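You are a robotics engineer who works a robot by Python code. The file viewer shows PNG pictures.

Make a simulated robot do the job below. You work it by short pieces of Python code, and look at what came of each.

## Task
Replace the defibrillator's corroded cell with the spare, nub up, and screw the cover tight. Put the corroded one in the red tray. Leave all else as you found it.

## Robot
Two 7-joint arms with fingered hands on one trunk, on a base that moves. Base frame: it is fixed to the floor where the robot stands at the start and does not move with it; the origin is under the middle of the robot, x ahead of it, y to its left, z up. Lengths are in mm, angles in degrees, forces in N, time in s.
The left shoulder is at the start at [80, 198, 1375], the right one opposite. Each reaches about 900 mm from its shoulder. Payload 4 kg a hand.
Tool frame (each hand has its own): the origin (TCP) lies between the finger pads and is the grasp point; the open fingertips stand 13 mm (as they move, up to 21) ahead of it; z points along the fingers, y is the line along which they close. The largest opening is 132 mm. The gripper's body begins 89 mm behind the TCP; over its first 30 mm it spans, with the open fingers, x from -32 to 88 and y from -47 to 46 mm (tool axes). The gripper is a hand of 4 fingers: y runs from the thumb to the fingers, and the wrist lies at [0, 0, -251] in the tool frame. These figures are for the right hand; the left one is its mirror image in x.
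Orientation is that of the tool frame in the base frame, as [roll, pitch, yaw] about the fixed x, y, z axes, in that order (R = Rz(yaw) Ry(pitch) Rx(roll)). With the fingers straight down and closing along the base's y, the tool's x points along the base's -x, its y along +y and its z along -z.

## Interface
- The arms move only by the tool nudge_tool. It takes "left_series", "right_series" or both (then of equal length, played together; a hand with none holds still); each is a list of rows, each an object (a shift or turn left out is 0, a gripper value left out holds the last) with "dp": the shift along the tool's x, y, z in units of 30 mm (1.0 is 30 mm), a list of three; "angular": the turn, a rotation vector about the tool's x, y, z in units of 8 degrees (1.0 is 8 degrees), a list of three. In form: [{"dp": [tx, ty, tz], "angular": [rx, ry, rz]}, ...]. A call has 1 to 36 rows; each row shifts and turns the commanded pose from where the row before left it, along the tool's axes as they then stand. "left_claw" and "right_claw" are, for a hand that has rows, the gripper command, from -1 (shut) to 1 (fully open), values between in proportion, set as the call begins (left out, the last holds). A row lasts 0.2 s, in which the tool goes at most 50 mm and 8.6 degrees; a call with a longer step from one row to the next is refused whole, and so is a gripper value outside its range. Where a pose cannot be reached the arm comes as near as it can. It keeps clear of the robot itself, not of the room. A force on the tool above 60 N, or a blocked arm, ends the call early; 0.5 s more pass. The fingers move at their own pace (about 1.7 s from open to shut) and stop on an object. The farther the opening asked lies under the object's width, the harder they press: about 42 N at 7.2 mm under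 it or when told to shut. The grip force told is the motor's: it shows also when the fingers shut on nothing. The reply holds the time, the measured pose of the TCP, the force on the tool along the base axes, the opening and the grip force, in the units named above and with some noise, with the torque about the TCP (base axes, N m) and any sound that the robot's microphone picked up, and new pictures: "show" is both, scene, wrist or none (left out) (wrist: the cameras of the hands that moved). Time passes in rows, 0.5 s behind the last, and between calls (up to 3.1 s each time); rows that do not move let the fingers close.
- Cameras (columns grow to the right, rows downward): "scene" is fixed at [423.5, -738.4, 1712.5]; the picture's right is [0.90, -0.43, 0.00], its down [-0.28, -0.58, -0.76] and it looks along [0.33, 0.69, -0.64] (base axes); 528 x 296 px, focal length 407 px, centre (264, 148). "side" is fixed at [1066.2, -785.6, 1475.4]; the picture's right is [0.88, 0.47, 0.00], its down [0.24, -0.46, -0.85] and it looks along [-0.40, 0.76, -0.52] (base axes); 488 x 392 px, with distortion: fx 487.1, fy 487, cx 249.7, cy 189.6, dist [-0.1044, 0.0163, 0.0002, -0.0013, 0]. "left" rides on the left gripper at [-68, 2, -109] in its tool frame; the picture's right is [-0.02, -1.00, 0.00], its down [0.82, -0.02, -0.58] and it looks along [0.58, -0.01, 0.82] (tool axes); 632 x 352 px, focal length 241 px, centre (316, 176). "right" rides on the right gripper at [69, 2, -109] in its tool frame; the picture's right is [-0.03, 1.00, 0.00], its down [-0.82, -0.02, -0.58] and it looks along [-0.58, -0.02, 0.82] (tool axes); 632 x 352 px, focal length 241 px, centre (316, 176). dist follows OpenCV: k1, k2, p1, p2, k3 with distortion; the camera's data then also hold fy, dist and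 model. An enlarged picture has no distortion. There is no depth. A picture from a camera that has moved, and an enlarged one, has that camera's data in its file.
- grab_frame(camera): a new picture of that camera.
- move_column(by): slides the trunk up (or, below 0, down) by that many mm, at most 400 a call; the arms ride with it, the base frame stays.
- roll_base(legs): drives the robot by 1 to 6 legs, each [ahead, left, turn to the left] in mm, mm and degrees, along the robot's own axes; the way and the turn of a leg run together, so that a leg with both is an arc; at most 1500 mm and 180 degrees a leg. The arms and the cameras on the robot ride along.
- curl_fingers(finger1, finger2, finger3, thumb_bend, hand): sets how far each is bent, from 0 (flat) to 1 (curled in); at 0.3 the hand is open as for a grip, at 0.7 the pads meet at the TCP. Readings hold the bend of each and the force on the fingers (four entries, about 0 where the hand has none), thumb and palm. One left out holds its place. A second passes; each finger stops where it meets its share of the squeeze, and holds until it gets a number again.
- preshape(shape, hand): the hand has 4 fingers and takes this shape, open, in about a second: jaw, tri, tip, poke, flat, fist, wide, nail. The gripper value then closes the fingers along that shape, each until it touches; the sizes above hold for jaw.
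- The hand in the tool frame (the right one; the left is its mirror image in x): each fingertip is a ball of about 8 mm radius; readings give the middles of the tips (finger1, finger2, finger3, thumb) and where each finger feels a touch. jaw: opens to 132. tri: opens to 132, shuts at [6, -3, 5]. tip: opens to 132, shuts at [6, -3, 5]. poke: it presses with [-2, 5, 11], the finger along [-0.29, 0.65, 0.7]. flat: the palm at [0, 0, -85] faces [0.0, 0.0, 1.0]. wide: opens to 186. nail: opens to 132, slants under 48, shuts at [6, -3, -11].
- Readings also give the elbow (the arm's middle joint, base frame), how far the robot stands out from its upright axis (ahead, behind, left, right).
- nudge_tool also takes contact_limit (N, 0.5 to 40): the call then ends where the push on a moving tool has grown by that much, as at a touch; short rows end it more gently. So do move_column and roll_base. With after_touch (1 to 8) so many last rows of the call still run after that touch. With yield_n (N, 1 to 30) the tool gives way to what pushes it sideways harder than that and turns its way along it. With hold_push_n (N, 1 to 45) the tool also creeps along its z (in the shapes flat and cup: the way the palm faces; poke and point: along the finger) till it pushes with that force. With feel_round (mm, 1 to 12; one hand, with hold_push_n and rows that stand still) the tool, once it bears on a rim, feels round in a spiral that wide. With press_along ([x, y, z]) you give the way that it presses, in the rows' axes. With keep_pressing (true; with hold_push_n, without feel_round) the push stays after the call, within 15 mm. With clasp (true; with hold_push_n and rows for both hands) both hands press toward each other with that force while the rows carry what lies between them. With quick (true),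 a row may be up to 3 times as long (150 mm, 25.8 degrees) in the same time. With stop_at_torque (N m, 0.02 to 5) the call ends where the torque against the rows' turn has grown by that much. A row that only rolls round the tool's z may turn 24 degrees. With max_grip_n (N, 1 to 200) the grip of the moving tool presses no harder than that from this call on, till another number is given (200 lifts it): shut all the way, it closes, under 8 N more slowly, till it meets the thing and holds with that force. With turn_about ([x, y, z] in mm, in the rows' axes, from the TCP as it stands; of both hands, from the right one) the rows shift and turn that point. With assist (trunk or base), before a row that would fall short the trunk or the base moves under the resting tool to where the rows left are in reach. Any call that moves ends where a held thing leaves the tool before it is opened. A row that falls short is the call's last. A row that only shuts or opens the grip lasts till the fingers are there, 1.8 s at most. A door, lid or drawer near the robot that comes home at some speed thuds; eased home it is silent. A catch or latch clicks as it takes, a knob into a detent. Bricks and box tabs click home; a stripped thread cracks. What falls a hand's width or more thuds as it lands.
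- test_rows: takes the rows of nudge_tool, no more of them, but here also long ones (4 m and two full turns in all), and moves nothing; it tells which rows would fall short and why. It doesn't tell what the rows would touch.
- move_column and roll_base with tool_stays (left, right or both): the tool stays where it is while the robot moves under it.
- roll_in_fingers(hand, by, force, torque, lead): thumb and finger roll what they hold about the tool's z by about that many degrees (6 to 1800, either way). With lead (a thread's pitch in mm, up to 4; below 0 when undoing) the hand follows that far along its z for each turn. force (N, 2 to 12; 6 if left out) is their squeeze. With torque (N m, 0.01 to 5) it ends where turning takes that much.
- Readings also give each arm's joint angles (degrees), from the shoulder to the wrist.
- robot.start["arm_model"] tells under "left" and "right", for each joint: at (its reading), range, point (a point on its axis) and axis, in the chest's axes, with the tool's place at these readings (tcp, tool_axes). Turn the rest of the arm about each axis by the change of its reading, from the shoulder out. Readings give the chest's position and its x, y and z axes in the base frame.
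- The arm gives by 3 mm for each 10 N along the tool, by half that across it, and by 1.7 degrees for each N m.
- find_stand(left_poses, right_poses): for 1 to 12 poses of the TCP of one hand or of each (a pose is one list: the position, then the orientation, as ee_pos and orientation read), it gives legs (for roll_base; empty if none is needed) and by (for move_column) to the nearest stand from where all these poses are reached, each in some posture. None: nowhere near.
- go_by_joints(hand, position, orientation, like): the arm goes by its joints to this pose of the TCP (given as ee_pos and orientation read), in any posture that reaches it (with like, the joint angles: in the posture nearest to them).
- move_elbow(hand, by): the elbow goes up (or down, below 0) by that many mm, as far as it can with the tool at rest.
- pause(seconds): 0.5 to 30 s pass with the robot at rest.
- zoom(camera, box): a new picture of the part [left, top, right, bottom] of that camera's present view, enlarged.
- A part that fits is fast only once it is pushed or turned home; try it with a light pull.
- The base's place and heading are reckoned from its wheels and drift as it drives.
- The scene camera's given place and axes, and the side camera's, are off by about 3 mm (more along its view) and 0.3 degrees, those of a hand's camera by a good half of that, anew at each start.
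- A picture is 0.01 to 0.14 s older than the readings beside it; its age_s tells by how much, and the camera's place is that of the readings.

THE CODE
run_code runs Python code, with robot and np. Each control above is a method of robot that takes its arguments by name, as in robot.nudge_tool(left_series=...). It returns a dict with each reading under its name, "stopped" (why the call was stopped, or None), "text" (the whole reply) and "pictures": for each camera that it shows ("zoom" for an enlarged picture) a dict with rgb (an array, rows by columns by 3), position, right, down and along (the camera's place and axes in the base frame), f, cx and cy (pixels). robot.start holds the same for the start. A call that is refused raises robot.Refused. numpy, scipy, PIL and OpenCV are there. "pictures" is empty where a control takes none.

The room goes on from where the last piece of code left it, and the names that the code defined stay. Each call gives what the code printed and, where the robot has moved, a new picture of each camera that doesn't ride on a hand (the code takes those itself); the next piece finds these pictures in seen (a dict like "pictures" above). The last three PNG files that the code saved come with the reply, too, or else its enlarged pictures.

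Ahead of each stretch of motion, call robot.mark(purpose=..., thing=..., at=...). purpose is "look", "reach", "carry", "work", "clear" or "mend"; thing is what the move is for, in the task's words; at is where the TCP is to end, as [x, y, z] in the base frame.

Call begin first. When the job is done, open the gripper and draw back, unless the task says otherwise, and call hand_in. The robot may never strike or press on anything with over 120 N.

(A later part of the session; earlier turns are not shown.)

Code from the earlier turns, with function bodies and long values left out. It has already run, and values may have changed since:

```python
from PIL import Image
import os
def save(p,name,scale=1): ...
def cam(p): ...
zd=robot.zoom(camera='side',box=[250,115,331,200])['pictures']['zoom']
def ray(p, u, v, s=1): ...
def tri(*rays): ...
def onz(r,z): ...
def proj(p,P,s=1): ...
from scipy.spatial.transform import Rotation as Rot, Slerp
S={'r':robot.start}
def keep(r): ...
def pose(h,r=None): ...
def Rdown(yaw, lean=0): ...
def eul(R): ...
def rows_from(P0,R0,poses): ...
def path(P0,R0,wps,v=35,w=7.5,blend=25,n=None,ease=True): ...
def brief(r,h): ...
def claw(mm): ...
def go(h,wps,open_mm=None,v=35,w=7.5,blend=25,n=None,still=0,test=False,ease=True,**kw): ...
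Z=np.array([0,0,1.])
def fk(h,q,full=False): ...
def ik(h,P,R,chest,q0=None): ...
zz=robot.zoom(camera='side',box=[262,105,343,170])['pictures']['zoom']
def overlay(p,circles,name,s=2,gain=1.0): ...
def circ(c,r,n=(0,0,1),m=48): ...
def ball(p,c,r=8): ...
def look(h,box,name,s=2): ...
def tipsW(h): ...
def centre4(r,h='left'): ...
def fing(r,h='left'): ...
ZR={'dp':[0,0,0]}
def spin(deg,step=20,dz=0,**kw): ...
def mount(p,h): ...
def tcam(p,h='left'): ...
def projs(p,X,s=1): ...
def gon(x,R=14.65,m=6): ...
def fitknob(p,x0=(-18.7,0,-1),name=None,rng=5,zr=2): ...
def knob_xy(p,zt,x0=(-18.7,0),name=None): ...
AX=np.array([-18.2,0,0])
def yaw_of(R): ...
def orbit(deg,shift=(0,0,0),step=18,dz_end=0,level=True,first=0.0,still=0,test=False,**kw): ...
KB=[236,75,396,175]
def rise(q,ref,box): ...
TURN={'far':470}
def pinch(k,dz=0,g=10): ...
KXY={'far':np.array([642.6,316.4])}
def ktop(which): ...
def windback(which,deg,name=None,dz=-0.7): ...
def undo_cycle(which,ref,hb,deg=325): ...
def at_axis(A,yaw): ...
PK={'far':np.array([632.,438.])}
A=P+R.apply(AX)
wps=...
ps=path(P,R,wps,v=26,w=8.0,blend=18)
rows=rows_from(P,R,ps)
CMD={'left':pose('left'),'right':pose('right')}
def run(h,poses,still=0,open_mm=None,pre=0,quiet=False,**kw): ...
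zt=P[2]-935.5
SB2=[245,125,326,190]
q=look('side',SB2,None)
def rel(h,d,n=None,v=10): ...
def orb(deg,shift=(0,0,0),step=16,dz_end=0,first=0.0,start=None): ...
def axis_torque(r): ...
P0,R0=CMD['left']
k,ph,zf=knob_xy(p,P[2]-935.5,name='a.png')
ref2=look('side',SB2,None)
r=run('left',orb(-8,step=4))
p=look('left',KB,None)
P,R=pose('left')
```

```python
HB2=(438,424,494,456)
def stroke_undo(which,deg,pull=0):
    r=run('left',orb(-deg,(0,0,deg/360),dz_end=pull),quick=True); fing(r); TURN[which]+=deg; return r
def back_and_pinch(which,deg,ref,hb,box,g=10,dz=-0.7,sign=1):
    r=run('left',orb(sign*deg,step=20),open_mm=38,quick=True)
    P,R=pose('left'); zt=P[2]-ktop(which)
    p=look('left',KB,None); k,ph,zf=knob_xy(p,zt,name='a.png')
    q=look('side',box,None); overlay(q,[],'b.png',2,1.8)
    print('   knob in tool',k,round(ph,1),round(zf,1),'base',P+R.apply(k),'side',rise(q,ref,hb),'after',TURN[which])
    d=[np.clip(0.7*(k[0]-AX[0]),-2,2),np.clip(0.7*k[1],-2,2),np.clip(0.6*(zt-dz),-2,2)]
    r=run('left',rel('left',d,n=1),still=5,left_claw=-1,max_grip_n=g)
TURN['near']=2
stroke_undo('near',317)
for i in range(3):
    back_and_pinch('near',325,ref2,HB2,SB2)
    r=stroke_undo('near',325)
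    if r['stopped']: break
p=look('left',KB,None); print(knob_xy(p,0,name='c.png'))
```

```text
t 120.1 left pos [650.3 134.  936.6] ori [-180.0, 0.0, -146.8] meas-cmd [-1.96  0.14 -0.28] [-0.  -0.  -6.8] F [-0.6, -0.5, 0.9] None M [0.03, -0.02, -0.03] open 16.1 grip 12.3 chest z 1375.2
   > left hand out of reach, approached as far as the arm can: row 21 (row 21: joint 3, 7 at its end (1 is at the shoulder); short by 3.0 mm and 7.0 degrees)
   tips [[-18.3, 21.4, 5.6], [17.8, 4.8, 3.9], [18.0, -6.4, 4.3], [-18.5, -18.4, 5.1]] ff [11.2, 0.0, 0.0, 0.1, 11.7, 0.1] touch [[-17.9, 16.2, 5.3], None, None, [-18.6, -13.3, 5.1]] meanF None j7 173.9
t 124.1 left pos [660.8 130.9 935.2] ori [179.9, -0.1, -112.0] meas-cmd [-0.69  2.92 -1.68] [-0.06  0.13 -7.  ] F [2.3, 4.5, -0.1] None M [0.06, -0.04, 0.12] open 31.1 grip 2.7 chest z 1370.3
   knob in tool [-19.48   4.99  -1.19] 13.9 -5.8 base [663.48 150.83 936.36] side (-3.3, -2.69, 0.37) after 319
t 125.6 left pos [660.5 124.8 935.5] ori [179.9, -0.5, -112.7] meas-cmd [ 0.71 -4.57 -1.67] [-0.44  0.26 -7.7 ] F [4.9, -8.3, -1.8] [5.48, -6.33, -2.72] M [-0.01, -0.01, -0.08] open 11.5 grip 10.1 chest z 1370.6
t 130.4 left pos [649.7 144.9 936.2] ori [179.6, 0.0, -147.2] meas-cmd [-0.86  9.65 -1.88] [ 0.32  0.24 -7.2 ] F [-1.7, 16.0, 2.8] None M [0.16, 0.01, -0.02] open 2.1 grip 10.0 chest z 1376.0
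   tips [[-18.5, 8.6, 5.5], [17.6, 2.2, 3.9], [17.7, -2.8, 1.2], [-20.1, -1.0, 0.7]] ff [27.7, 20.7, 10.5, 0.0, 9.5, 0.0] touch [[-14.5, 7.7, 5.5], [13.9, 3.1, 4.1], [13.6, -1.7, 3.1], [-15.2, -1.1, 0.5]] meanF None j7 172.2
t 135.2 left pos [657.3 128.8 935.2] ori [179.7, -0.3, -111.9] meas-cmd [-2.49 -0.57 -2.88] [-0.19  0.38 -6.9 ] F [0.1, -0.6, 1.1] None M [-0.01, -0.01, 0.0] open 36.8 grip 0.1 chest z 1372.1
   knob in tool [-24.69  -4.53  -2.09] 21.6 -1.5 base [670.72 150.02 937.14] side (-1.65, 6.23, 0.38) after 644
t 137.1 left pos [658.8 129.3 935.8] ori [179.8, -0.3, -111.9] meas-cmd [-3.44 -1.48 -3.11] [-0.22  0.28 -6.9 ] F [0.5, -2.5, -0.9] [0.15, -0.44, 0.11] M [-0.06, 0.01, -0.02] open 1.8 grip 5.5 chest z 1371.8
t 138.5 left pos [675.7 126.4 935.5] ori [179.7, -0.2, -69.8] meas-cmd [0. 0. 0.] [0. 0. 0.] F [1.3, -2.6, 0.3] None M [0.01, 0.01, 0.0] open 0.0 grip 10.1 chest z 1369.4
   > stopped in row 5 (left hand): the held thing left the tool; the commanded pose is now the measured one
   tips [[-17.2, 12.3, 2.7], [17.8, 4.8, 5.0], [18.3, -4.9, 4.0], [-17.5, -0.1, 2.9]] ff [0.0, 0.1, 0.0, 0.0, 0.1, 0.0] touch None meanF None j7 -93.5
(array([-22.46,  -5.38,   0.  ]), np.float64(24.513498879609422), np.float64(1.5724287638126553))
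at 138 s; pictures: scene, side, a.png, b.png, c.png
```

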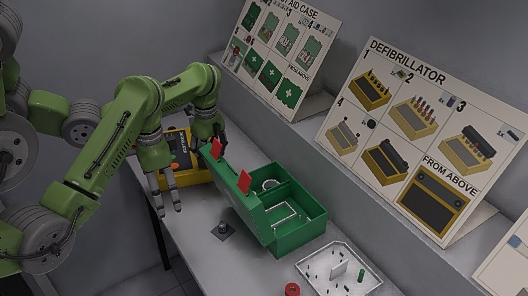

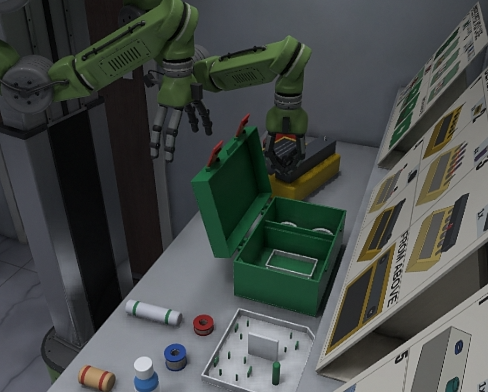

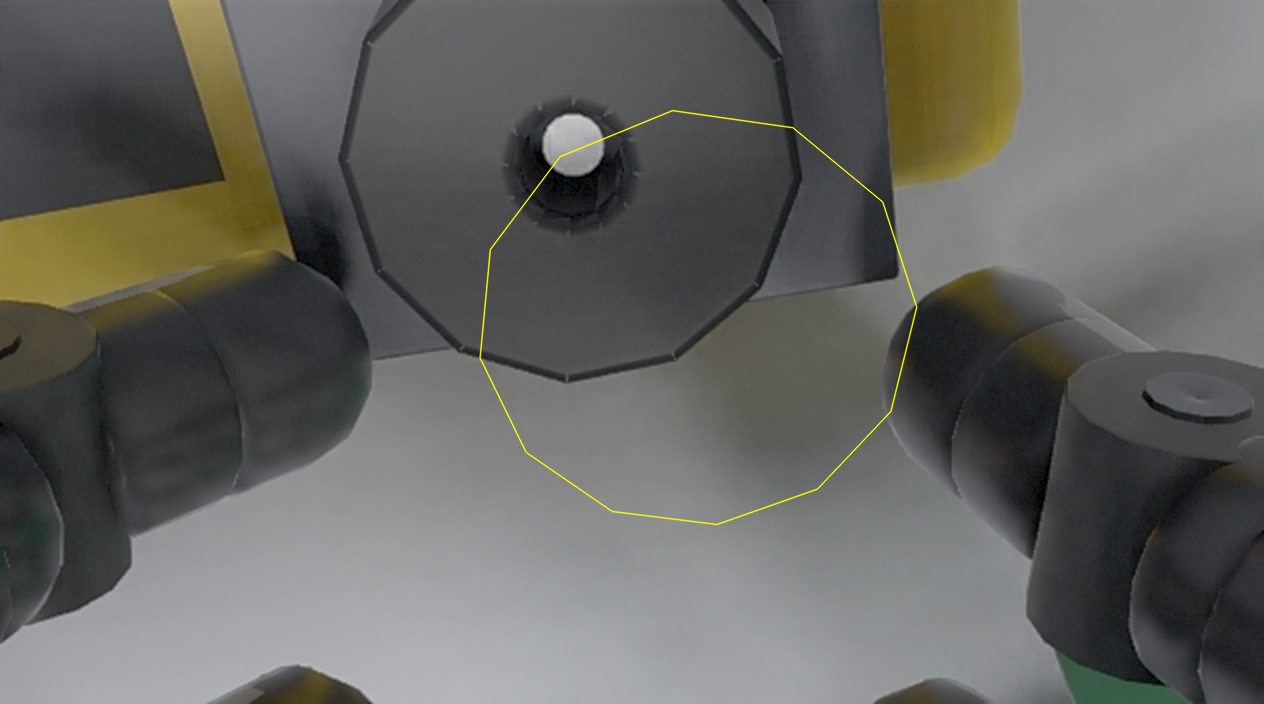

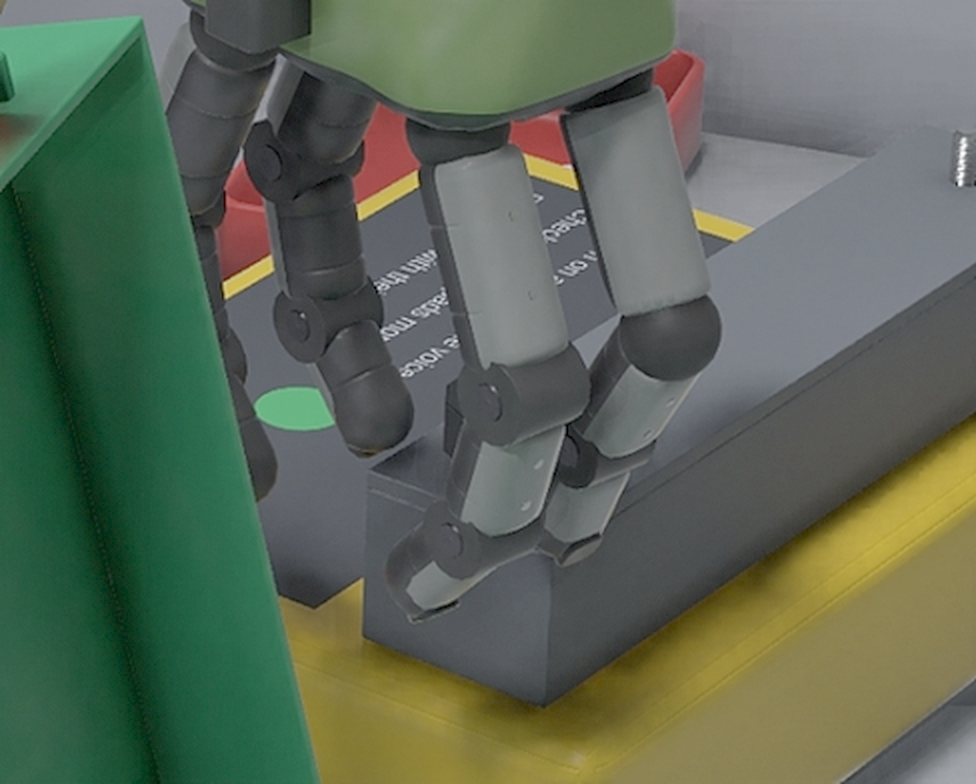

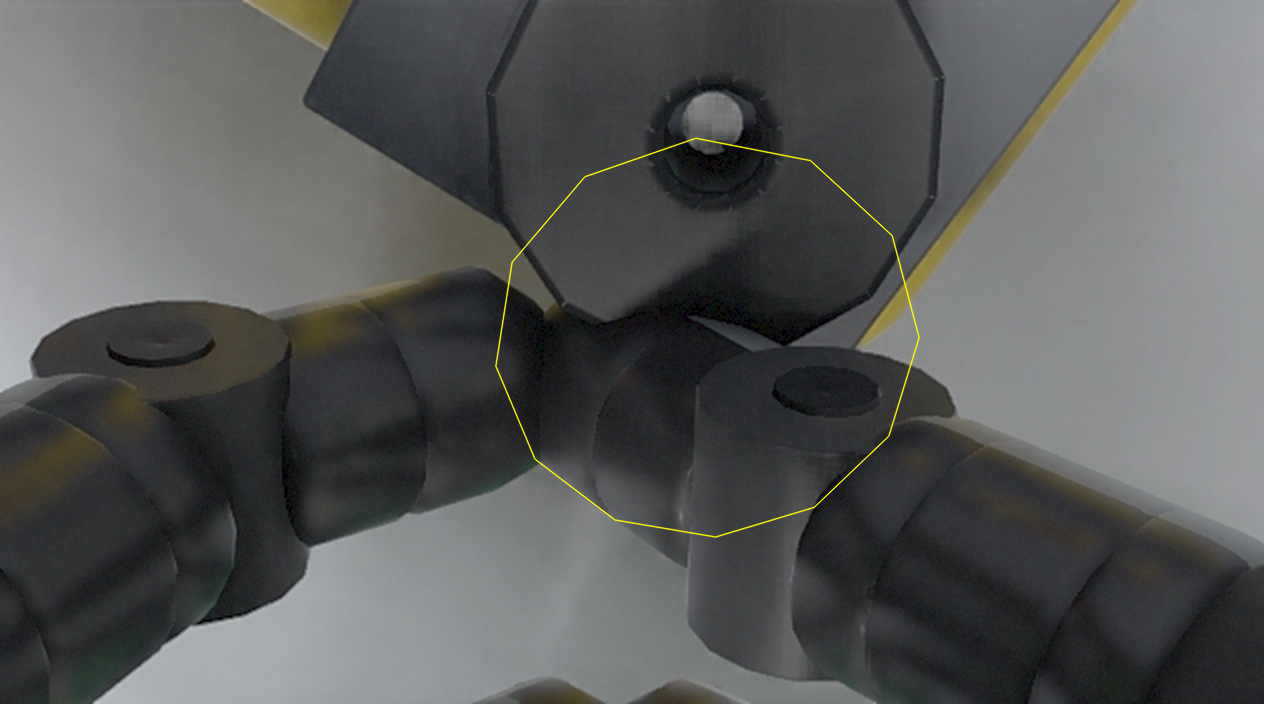

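```python
q1=look('side',[235,100,365,210],None); overlay(q1,[],'a.png',2,1.5)
q2=look('scene',[115,105,245,205],None); overlay(q2,[],'b.png',2,1.5)
Lf=robot.grab_frame(camera='left')['pictures']['left']; overlay(Lf,[],'c.png',2,1.5)
print(S['r']['text'])
```

```text
t: 138.5
left_ee_pos: [675.7, 126.4, 935.5]
left_orientation: [179.7, -0.2, -69.8]
left_contact_force: [1.3, -2.6, 0.3]
left_moment: [0.01, 0.01, 0.0]
left_opening: 0.0
left_finger_force: 10.1
left_shape: tip
left_bend: [0.69, 0.71, 0.71, 0.7]
left_finger forces: [0.0, 0.1, 0.0, 0.0, 0.1, 0.0]
left_fingertips: [[-17.2, 12.3, 2.7], [17.8, 4.8, 5.0], [18.3, -4.9, 4.0], [-17.5, -0.1, 2.9]]
left_joint angles: [-9.1, -10.4, 56.3, 64.8, 57.2, -143.8, -93.5]
left_elbow: [379.7, 178.9, 1112.2]
right_ee_pos: [503.4, -27.7, 1025.1]
right_orientation: [-180.0, -0.1, 179.9]
right_contact_force: [0.8, 0.3, 0.7]
right_moment: [0.0, -0.02, 0.01]
right_opening: 132.1
right_finger_force: 0.0
right_shape: jaw
right_bend: [0.3, 0.3, 0.3, 0.3]
right_finger forces: [0.1, 0.0, 0.1, 0.0, 0.0, 0.1]
right_fingertips: [[17.7, 74.3, 5.1], [-18.9, 73.3, 4.5], [-17.3, -73.6, 5.0], [18.1, -74.0, 5.6]]
right_joint angles: [-36.1, -53.1, 95.1, 75.4, 108.1, 161.4, 54.2]
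right_elbow: [270.9, -195.3, 1170.7]
left joints allow a turn about the tool's z of: [90.0, -280.0]
trunk travel left (down, up): [-780.0, 60.0]
robot x, y, heading: [187.0, -4.9, -0.1]
stands out: [548.0, 275.0, 275.0, 359.0]
chest position: [187.5, -1.2, 1369.4]
chest axes: [[1.0, -0.0033, -0.0014], [0.0033, 1.0, 0.0001], [0.0014, -0.0001, 1.0]]
stopped in row 5 (left hand): the held thing left the tool; the commanded pose is now the measured one
at 138 s; pictures: a.png, b.png, c.png
```

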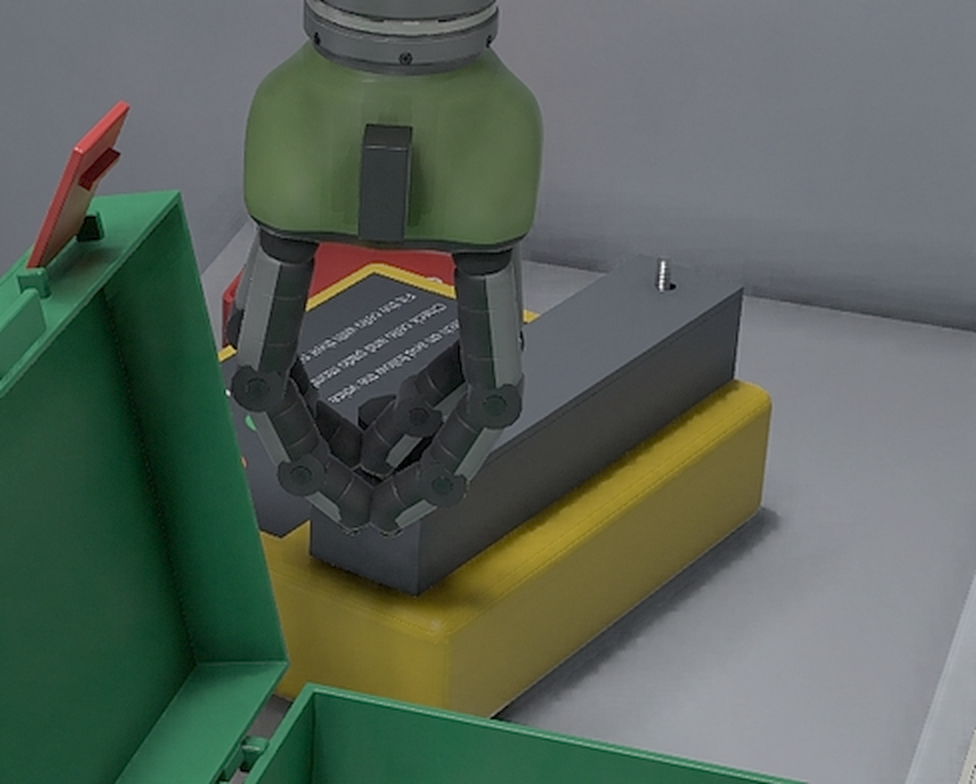

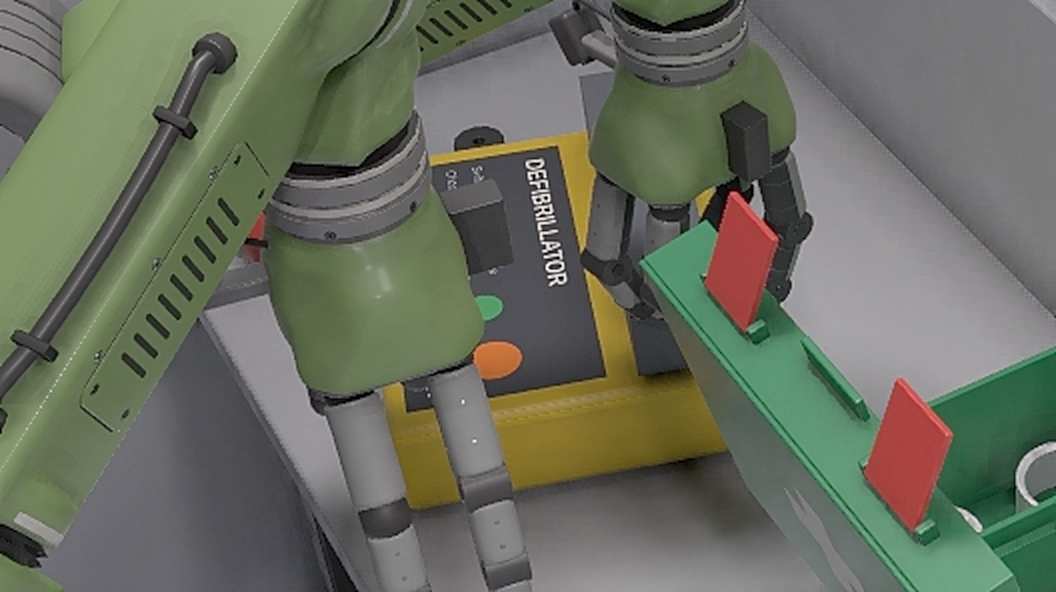

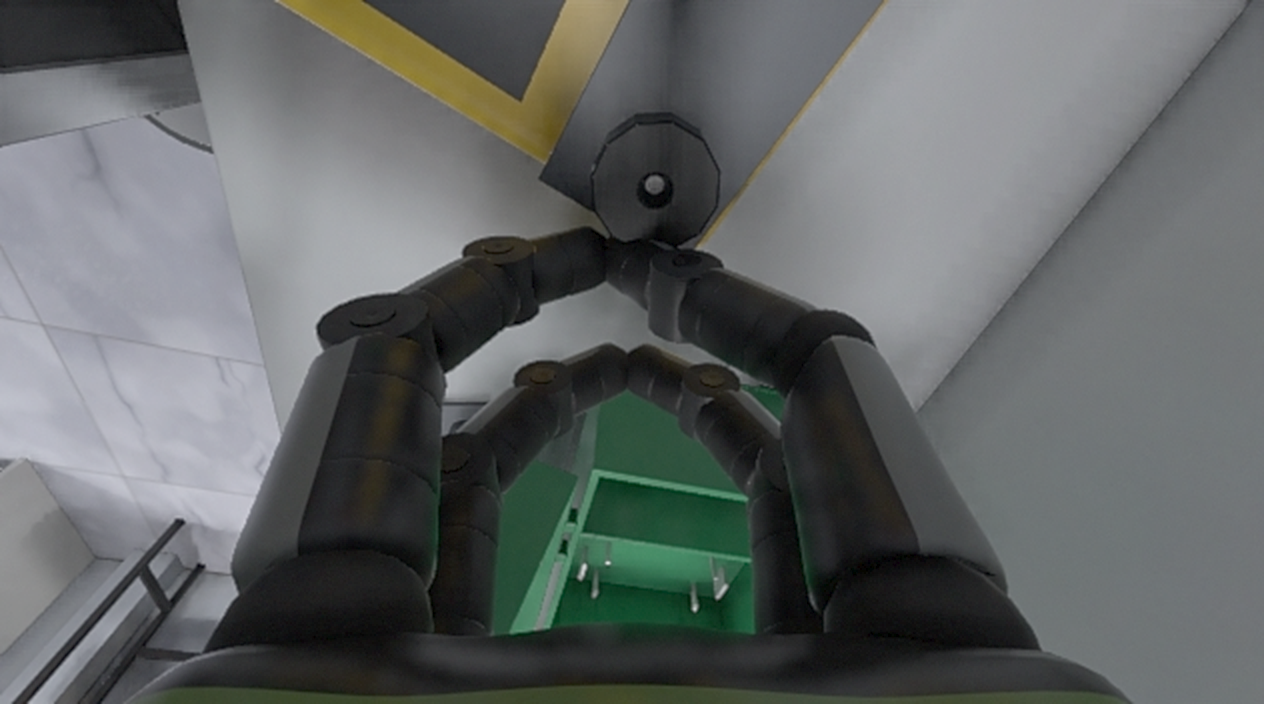

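```python
Rf=robot.grab_frame(camera='right')['pictures']['right']; overlay(Rf,[],'a.png',2,1.4)
```

```text
at 138 s; pictures: a.png
```

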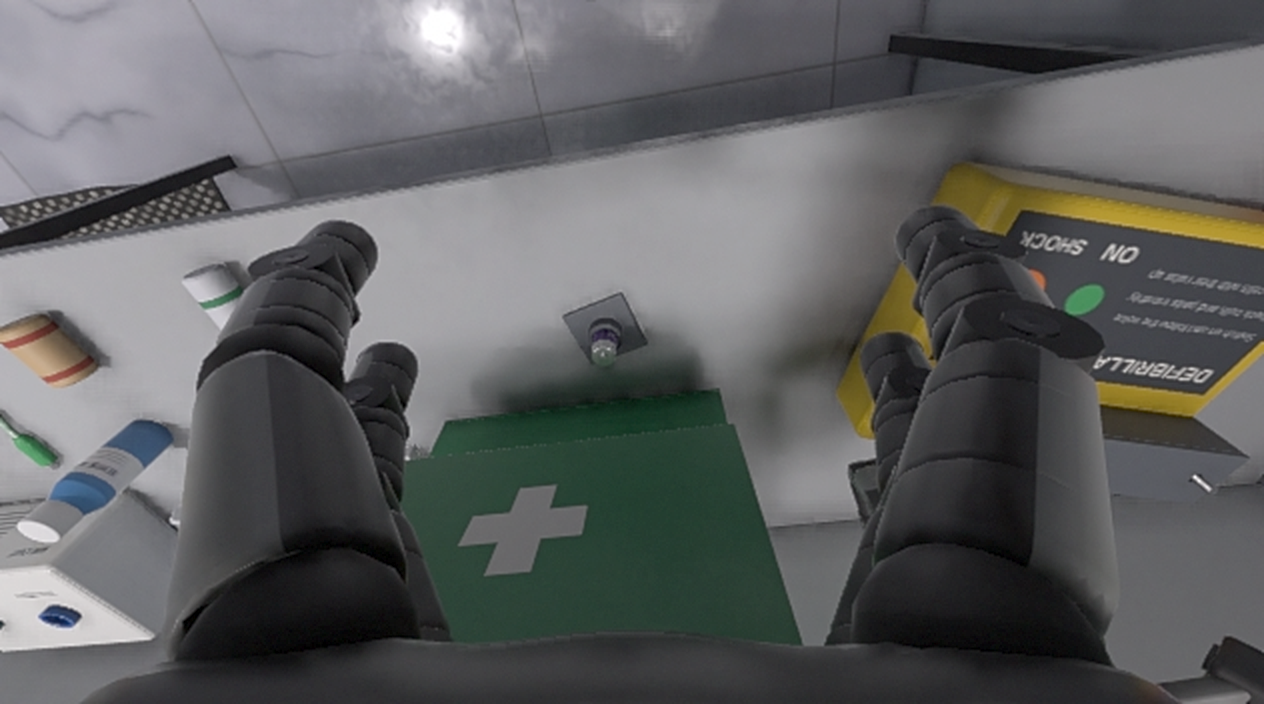

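```python
# side camera tie: far knob top centre was (497,336) in zz (zoom SB) at (642.6,316.4,935.5)
print('tie far',onz(ray(zz,497,336,2),935.5),'tie near',onz(ray(zz,262,682,2),935.5))
print('near knob now',onz(ray(Lf,654,190,2),936.5))
print('far stud base side',onz(ray(q1,664,287,2),919.5))
for n,(u,v) in dict(a=(539,178),b=(628,0),c=(885,0),d=(722,215)).items(): print('cover',n,onz(ray(Lf,u,v,2),919.5))
for n,(u,v) in dict(a=(742,289),b=(420,520),c=(640,254)).items(): print('cover side',n,onz(ray(q1,u,v,2),919.5))
for n,(u,v) in dict(a=(770,395),b=(440,640),c=(373,262)).items(): print('body side',n,onz(ray(q1,u,v,2),879.5))
for n,(u,v) in dict(a=(735,335),b=(525,703)).items(): print('body before',n,onz(ray(zd,u,v,2),879.5))
print('nut',onz(ray(q2,478,140,2),835), )
q3=look('side',[255,110,336,175],None); overlay(q3,[],'a.png',2,1.5)
q4=look('scene',[112,112,200,162],None); overlay(q4,[],'b.png',2,1.5)
```

```text
tie far [640.58 322.53 935.5 ] tie near [662.22 149.5  935.5 ]
near knob now [666.06 163.26 936.5 ]
far stud base side [696.51 340.06 919.5 ]
cover a [640.36 150.75 919.5 ]
cover b [648.14 192.9  919.5 ]
cover c [697.97 212.56 919.5 ]
cover d [687.79 159.3  919.5 ]
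cover side a [722.91 352.08 919.5 ]
cover side b [687.73 133.81 919.5 ]
cover side c [678.18 363.36 919.5 ]
body side a [738.47 350.41 879.5 ]
body side b [699.44 128.1  879.5 ]
body side c [556.84 387.84 879.5 ]
body before a [676.26 343.92 879.5 ]
body before b [704.3  123.21 879.5 ]
nut [623.4  438.19 835.  ]
at 138 s; pictures: a.png, b.png
```

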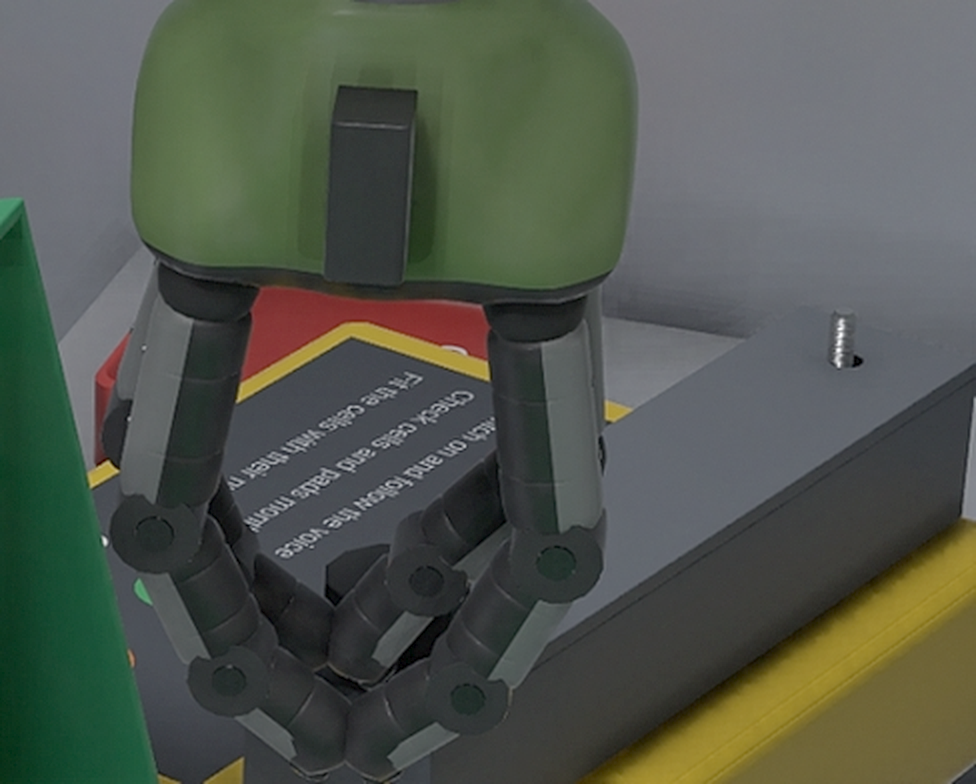

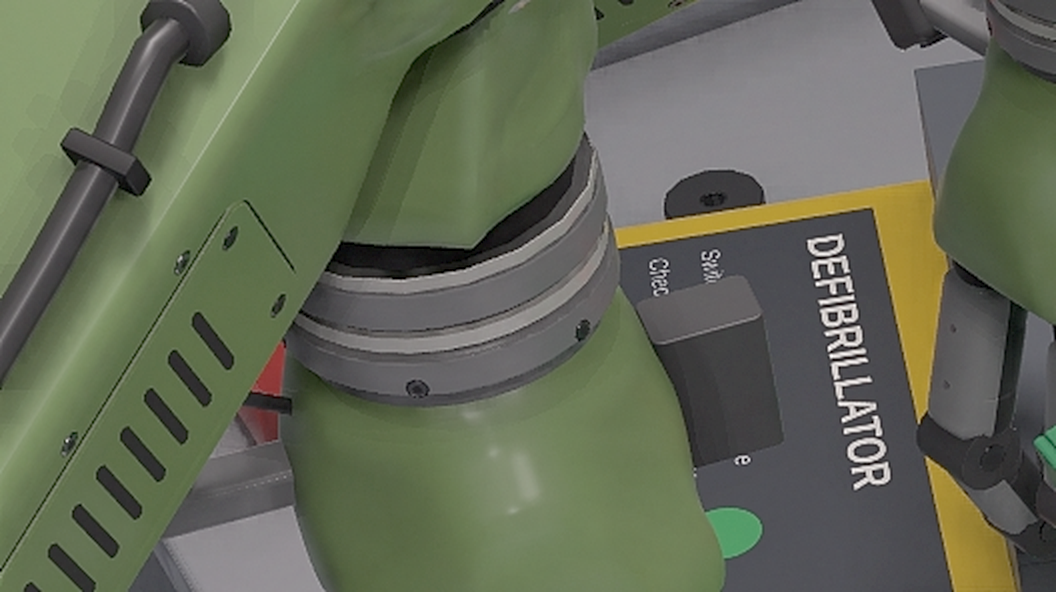

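```python
fs=sorted(f for f in os.listdir('.') if f.endswith('.png') and f[0].isdigit()); print(fs[-30:])
```

```text
[]
at 138 s; pictures: none, as the robot has not moved
```

```python
print(os.getcwd(), os.listdir('.')[:50])
```

```text
/workdir/runs/start0 ['now.json', '.link', '.new', 'a.png', '.mark', 'c.png', '.shown', 'printed.txt', 'pics', 'b.png']
at 138 s; pictures: none, as the robot has not moved
```

```python
fs=sorted(f for f in os.listdir('pics') if f.endswith('.png')); print(fs[-32:])
```

```text
['112_zoom.png', '113_scene.png', '113_side.png', '115_zoom.png', '116_zoom.png', '117_scene.png', '117_side.png', '119_zoom.png', '121_scene.png', '121_side.png', '123_zoom.png', '124_zoom.png', '125_scene.png', '125_side.png', '127_zoom.png', '128_zoom.png', '131_zoom.png', '132_scene.png', '132_side.png', '135_zoom.png', '136_zoom.png', '140_zoom.png', '141_zoom.png', '144_zoom.png', '145_scene.png', '145_side.png', '146_zoom.png', '147_zoom.png', '148_left.png', '149_right.png', '150_zoom.png', '151_zoom.png']
at 138 s; pictures: none, as the robot has not moved
```

```python
for f,n in (('135_zoom.png','a.png'),('136_zoom.png','b.png')):
    im=np.array(Image.open('pics/'+f).convert('RGB')); overlay({'rgb':im},[],n,2,1.8)
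```

```text
at 138 s; pictures: a.png, b.png
```

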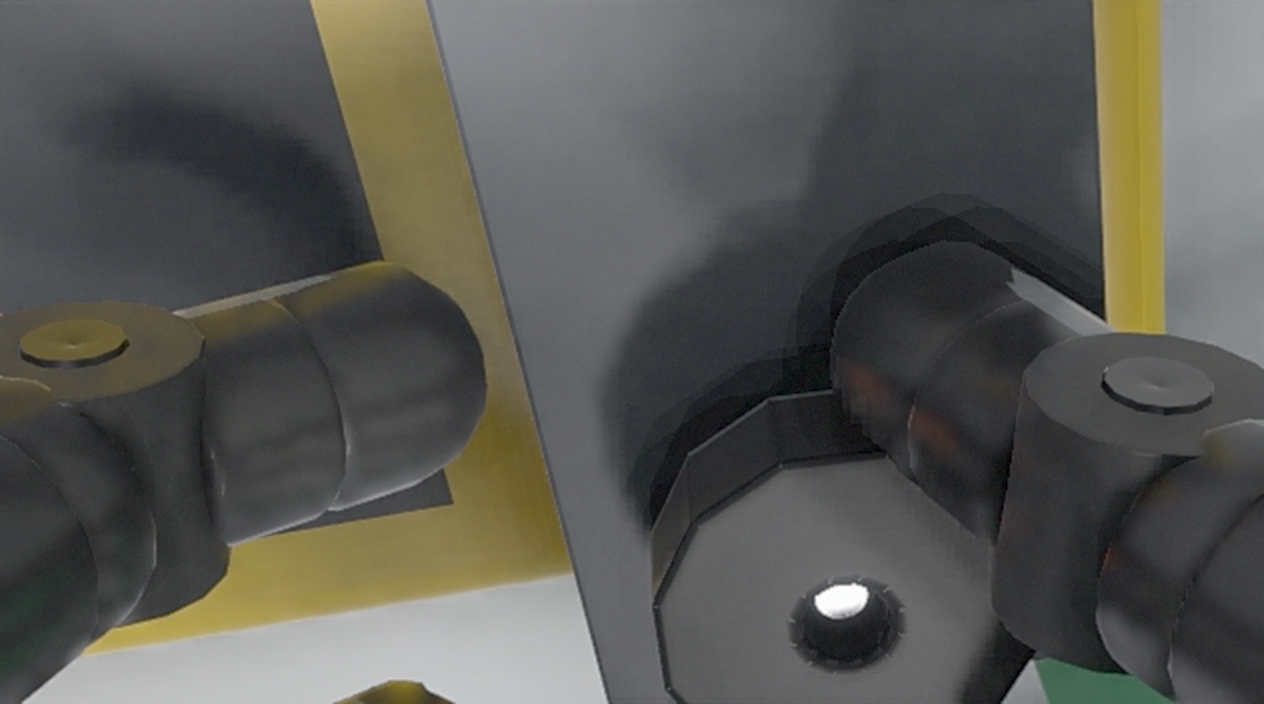

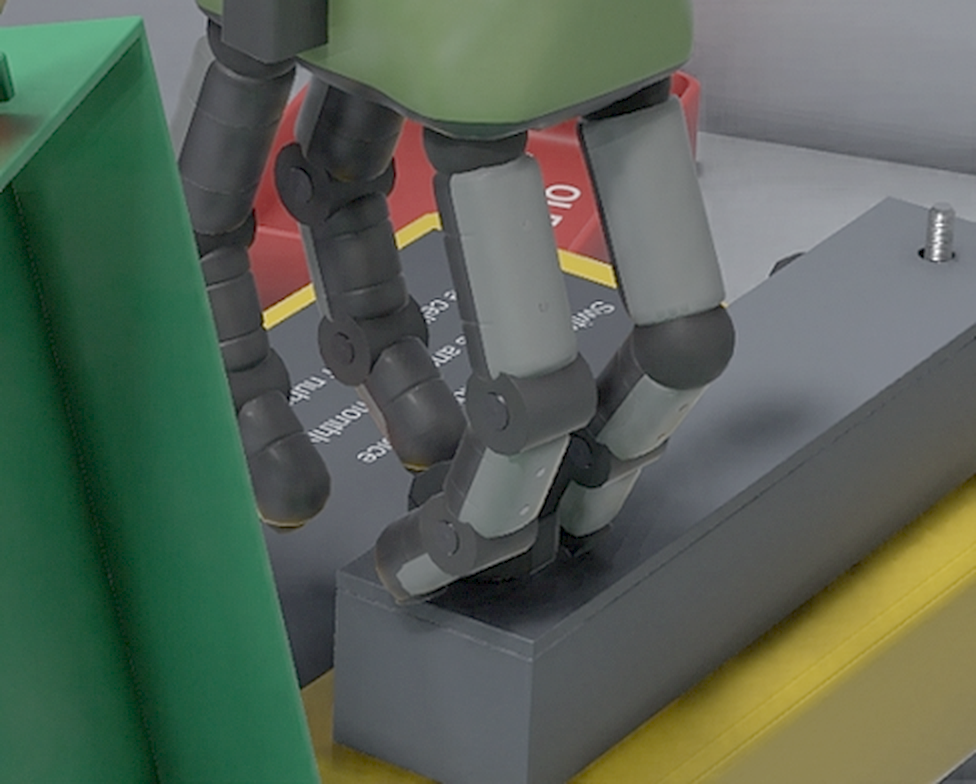

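```python
p=look('left',KB,None); c=tcam(p); k=onz(ray(c,713,142,2),-1); P,R=pose('left'); print(k,P+R.apply(k))
KXY['near']=(P+R.apply(k))[:2]; TURN['near']=330
CMD['left']=pose('left')
robot.mark(purpose='mend',thing="regrip the near knob nut",at=at_axis([*KXY['near'],937.5],-92)[0].tolist())
A=P+R.apply(AX)
r=run('left',path(P,R,[(P+R.apply([5,0,-4]),R)],n=2),still=1,open_mm=44)
P0,R0=CMD['left']
r=run('left',path(P0,R0,[at_axis([*KXY['near'],940],-88),at_axis([*KXY['near'],937.3],-92)],v=6,w=7,blend=3),contact_limit=3)
p=look('left',KB,None); P,R=pose('left'); k,ph,zf=knob_xy(p,P[2]-ktop('near'),name='a.png'); print(k,ph,zf,P+R.apply(k)); fing(r)
SB3=[255,125,336,190]
ref3=look('side',SB3,None); overlay(ref3,[],'b.png',2,1.8)
```

```text
[-36.89  -5.07  -1.  ] [667.73 162.78 936.34]
t 140.1 left pos [677.6 125.1 940.1] ori [179.7, -0.2, -69.7] meas-cmd [0.16 3.37 0.58] [-0.   0.   0.1] F [0.9, 0.4, -0.2] None M [-0.03, 0.01, 0.02] open 43.2 grip 0.0 chest z 1369.4
t 141.9 left pos [667.6 148.6 936.6] ori [-180.0, 0.1, -91.7] meas-cmd [ 0.51  4.01 -0.7 ] [ 0.1 -0.   0.3] F [-0.6, -0.1, 0.7] None M [0.02, 0.0, -0.01] open 43.3 grip 0.1 chest z 1369.4
[-15.48   0.18   0.18] 20.03458904197523 4.101364857839316 [667.88 164.08 936.44]
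   tips [[-18.0, 29.8, 5.0], [17.6, 30.0, 6.2], [18.2, -30.2, 5.1], [-18.6, -29.6, 5.3]] ff [0.0, 0.0, 0.0, 0.0, 0.0, 0.0] touch None meanF None j7 -115.4
at 142 s; pictures: scene, side, a.png, b.png
```

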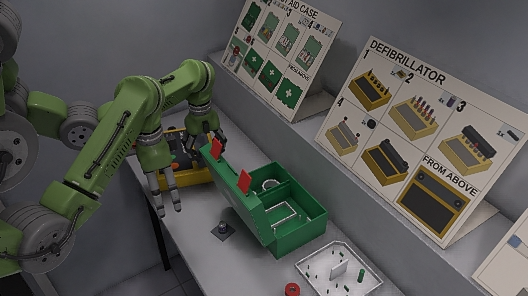

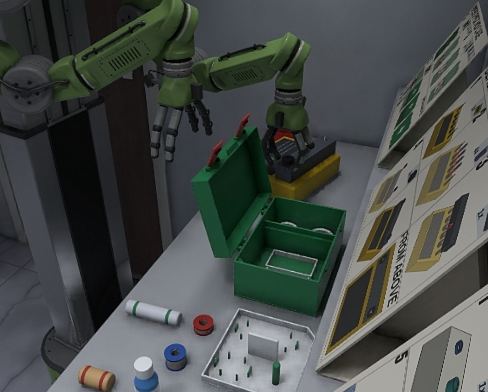

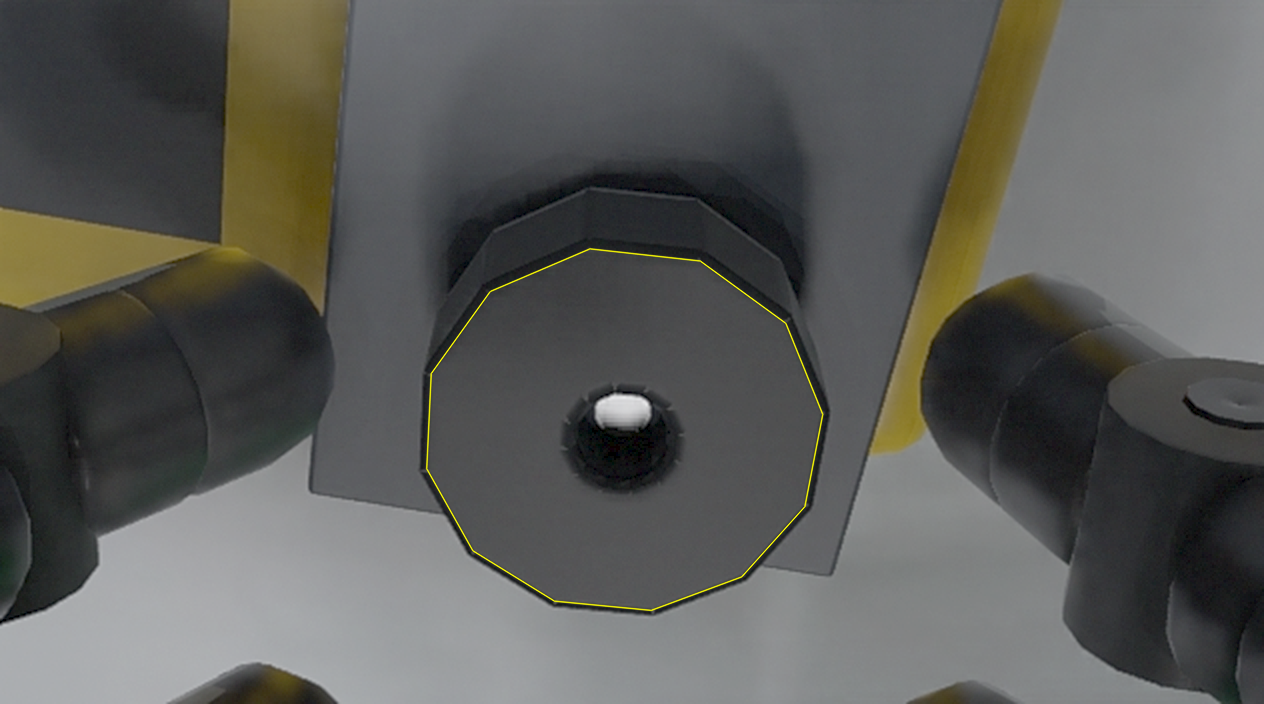

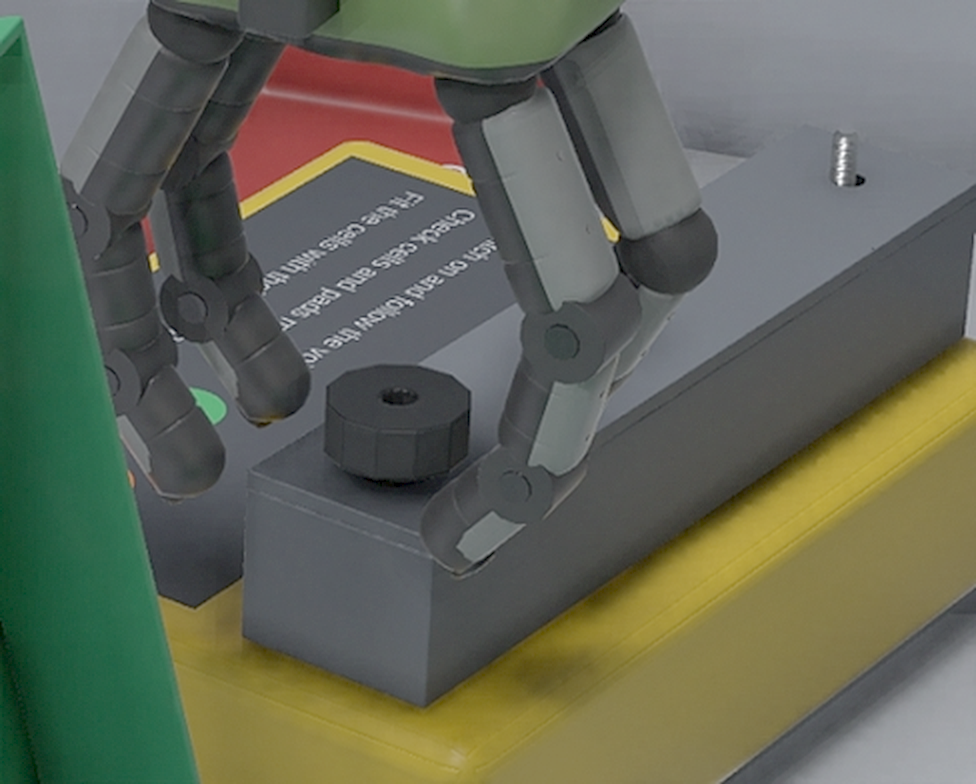

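```python
class Halt(Exception): pass
def chk(r):
    if r['stopped'] or 'out of reach' in r['text']: raise Halt(r['stopped'] or 'reach')
    return r
def pinch2(k,zt,g=10,dz=0.0,gain=0.8):
    d=[np.clip(gain*(k[0]-AX[0]),-3,3),np.clip(gain*k[1],-3,3),np.clip(0.6*(zt-dz),-2,2)]
    return chk(run('left',rel('left',d,n=1),still=5,left_claw=-1,max_grip_n=g))
def turn(which,deg,pull=0,lim=6,step=14,**kw):
    r=run('left',orb(deg,(0,0,-deg/360),dz_end=pull,step=step),quick=True,contact_limit=lim,**kw); fing(r)
    if not r['stopped']: TURN[which]-=deg
    return chk(r)
def back(which,deg,ref,hb,box,name='a.png'):
    ps=orb(deg,step=16); n=len(ps)
    ps=[(P+Z*4*min(1,(i+1)/2,(n-1-i)/3),R) for i,(P,R) in enumerate(ps)]
    chk(run('left',ps,pre=1,open_mm=44,quick=True,contact_limit=3))
    return see(which,ref,hb,box,name)
def see(which,ref,hb,box,name='a.png'):
    P,R=pose('left'); zt=P[2]-ktop(which)
    p=look('left',KB,None); k,ph,zf=knob_xy(p,zt,name=name)
    q=look('side',box,None); overlay(q,[],'b.png',2,1.8); sr=rise(q,ref,hb)
    print('   knob in tool',k,round(ph,1),round(zf,1),'base',P+R.apply(k),'side',sr,'after',TURN[which])
    if np.linalg.norm(k[:2]-AX[:2])>3.5 or sr[2]<0.8: raise Halt('knob not where expected')
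    return k,zt
HB3=(372,380,428,412)
robot.mark(purpose='work',thing="unscrew the near knob nut",at=at_axis([*KXY['near'],937.5],188)[0].tolist())
pinch2(k,0.2,gain=1)
turn('near',-280)
k,zt=back('near',280,ref3,HB3,SB3)
```

```text
t 143.6 left pos [666.3 146.1 937.3] ori [-179.9, 0.1, -91.7] meas-cmd [-0.51  4.22  0.12] [ 0.1 -0.1  0.3] F [0.2, 0.2, 0.3] [0.12, -0.15, 0.33] M [0.03, 0.02, 0.0] open 20.2 grip 0.1 chest z 1369.4
t 147.0 left pos [670.6 182.6 937. ] ori [-179.7, 0.1, 77.1] meas-cmd [0. 0. 0.] [0. 0. 0.] F [-0.1, 3.1, -0.9] None M [-0.01, -0.02, 0.01] open 16.4 grip 9.7 chest z 1367.9
   > stopped in row 14 (left hand): the force on the tool changed by as much as was asked; the commanded pose now lies on the row's line, as far along as the tool got
   tips [[-17.8, 19.8, 5.1], [18.5, 4.3, 5.3], [18.4, -6.5, 4.5], [-18.4, -19.5, 5.4]] ff [8.0, 0.1, 0.0, 0.1, 8.8, 0.1] touch [[-18.0, 14.2, 4.9], None, None, [-18.1, -14.8, 4.9]] meanF None j7 35.6
Traceback (most recent call last):
  File "code46", line 28, in <module>
    turn('near',-280)
    ~~~~^^^^^^^^^^^^^
  File "code46", line 12, in turn
    return chk(r)
  File "code46", line 4, in chk
    if r['stopped'] or 'out of reach' in r['text']: raise Halt(r['stopped'] or 'reach')
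                                                    ^^^^^^^^^^^^^^^^^^^^^^^^^^^^^^^^^^^
Halt: stopped in row 14 (left hand): the force on the tool changed by as much as was asked; the commanded pose now lies on the row's line, as far along as the tool got
at 147 s; pictures: scene, side
```

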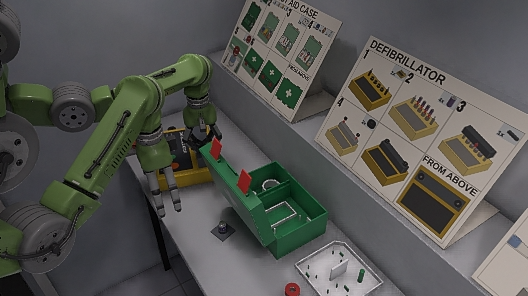

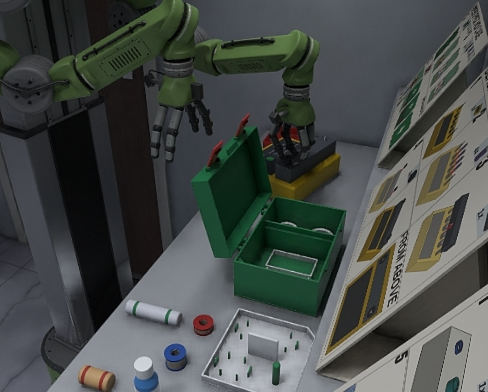

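```python
TURN['near']+=169
P,R=pose('left'); p=look('left',KB,None); k,ph,zf=knob_xy(p,P[2]-ktop('near'),name='c.png'); print(k,ph,zf,P+R.apply(k),P+R.apply(AX))
def turn(which,deg,pull=0,lim=6,step=8.3,shift=(0,0,0),**kw):
    y0=yaw_of(pose('left')[1])
    r=run('left',orb(deg,np.array(shift)+[0,0,-deg/360],dz_end=pull,step=step,first=0),contact_limit=lim,**kw); fing(r)
    d=-(yaw_of(pose('left')[1])-y0); d=d+360*np.round((deg*(0.5 if r['stopped'] else 1)-d)/360)
    TURN[which]-=d; print('   turned',round(d,1),'axis torque',axis_torque(r))
    return chk(r)
def back(which,deg,ref,hb,box,name='a.png'):
    ps=orb(deg,step=12); n=len(ps)
    ps=[(P+Z*4*min(1,(i+1)/2,(n-1-i)/3),R) for i,(P,R) in enumerate(ps)]
    chk(run('left',ps,pre=1,open_mm=44,quick=True,contact_limit=3))
    return see(which,ref,hb,box,name)
turn('near',-111,shift=(0,0.5,0))
k,zt=back('near',280,ref3,HB3,SB3)
```

```text
[-18.11  -0.09   0.11] 20.038347051689342 3.9858995914594875 [666.47 164.97 936.92] [666.54 164.86 937.03]
t 150.5 left pos [648.8 162.1 936.9] ori [-179.8, 0.3, -172.4] meas-cmd [ 0.28 -0.69 -0.41] [ 0.13 -0.18 -0.5 ] F [-2.1, 2.0, -1.1] None M [0.0, 0.04, -0.01] open 16.5 grip 9.8 chest z 1365.7
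   tips [[-17.4, 21.5, 5.2], [18.5, 4.3, 5.3], [18.4, -6.5, 4.5], [-18.8, -19.0, 4.3]] ff [9.4, 0.0, 0.0, 0.1, 7.7, 0.0] touch [[-17.8, 14.8, 5.1], None, None, [-19.2, -13.4, 4.0]] meanF None j7 148.8
   turned -110.5 axis torque -0.051
t 157.1 left pos [665.5 144.5 936.4] ori [-179.6, 0.2, -92.5] meas-cmd [-0.43 -2.67 -0.91] [ 0.1 -0.1 -0.6] F [0.3, 0.6, 0.1] None M [0.0, 0.01, 0.0] open 45.5 grip 0.1 chest z 1371.2
   knob in tool [-18.94  -0.26  -0.79] 10.2 3.0 base [666.58 163.41 937.26] side (-0.22, 0.86, 0.92) after 609.5
at 157 s; pictures: scene, side, c.png, a.png, b.png
```

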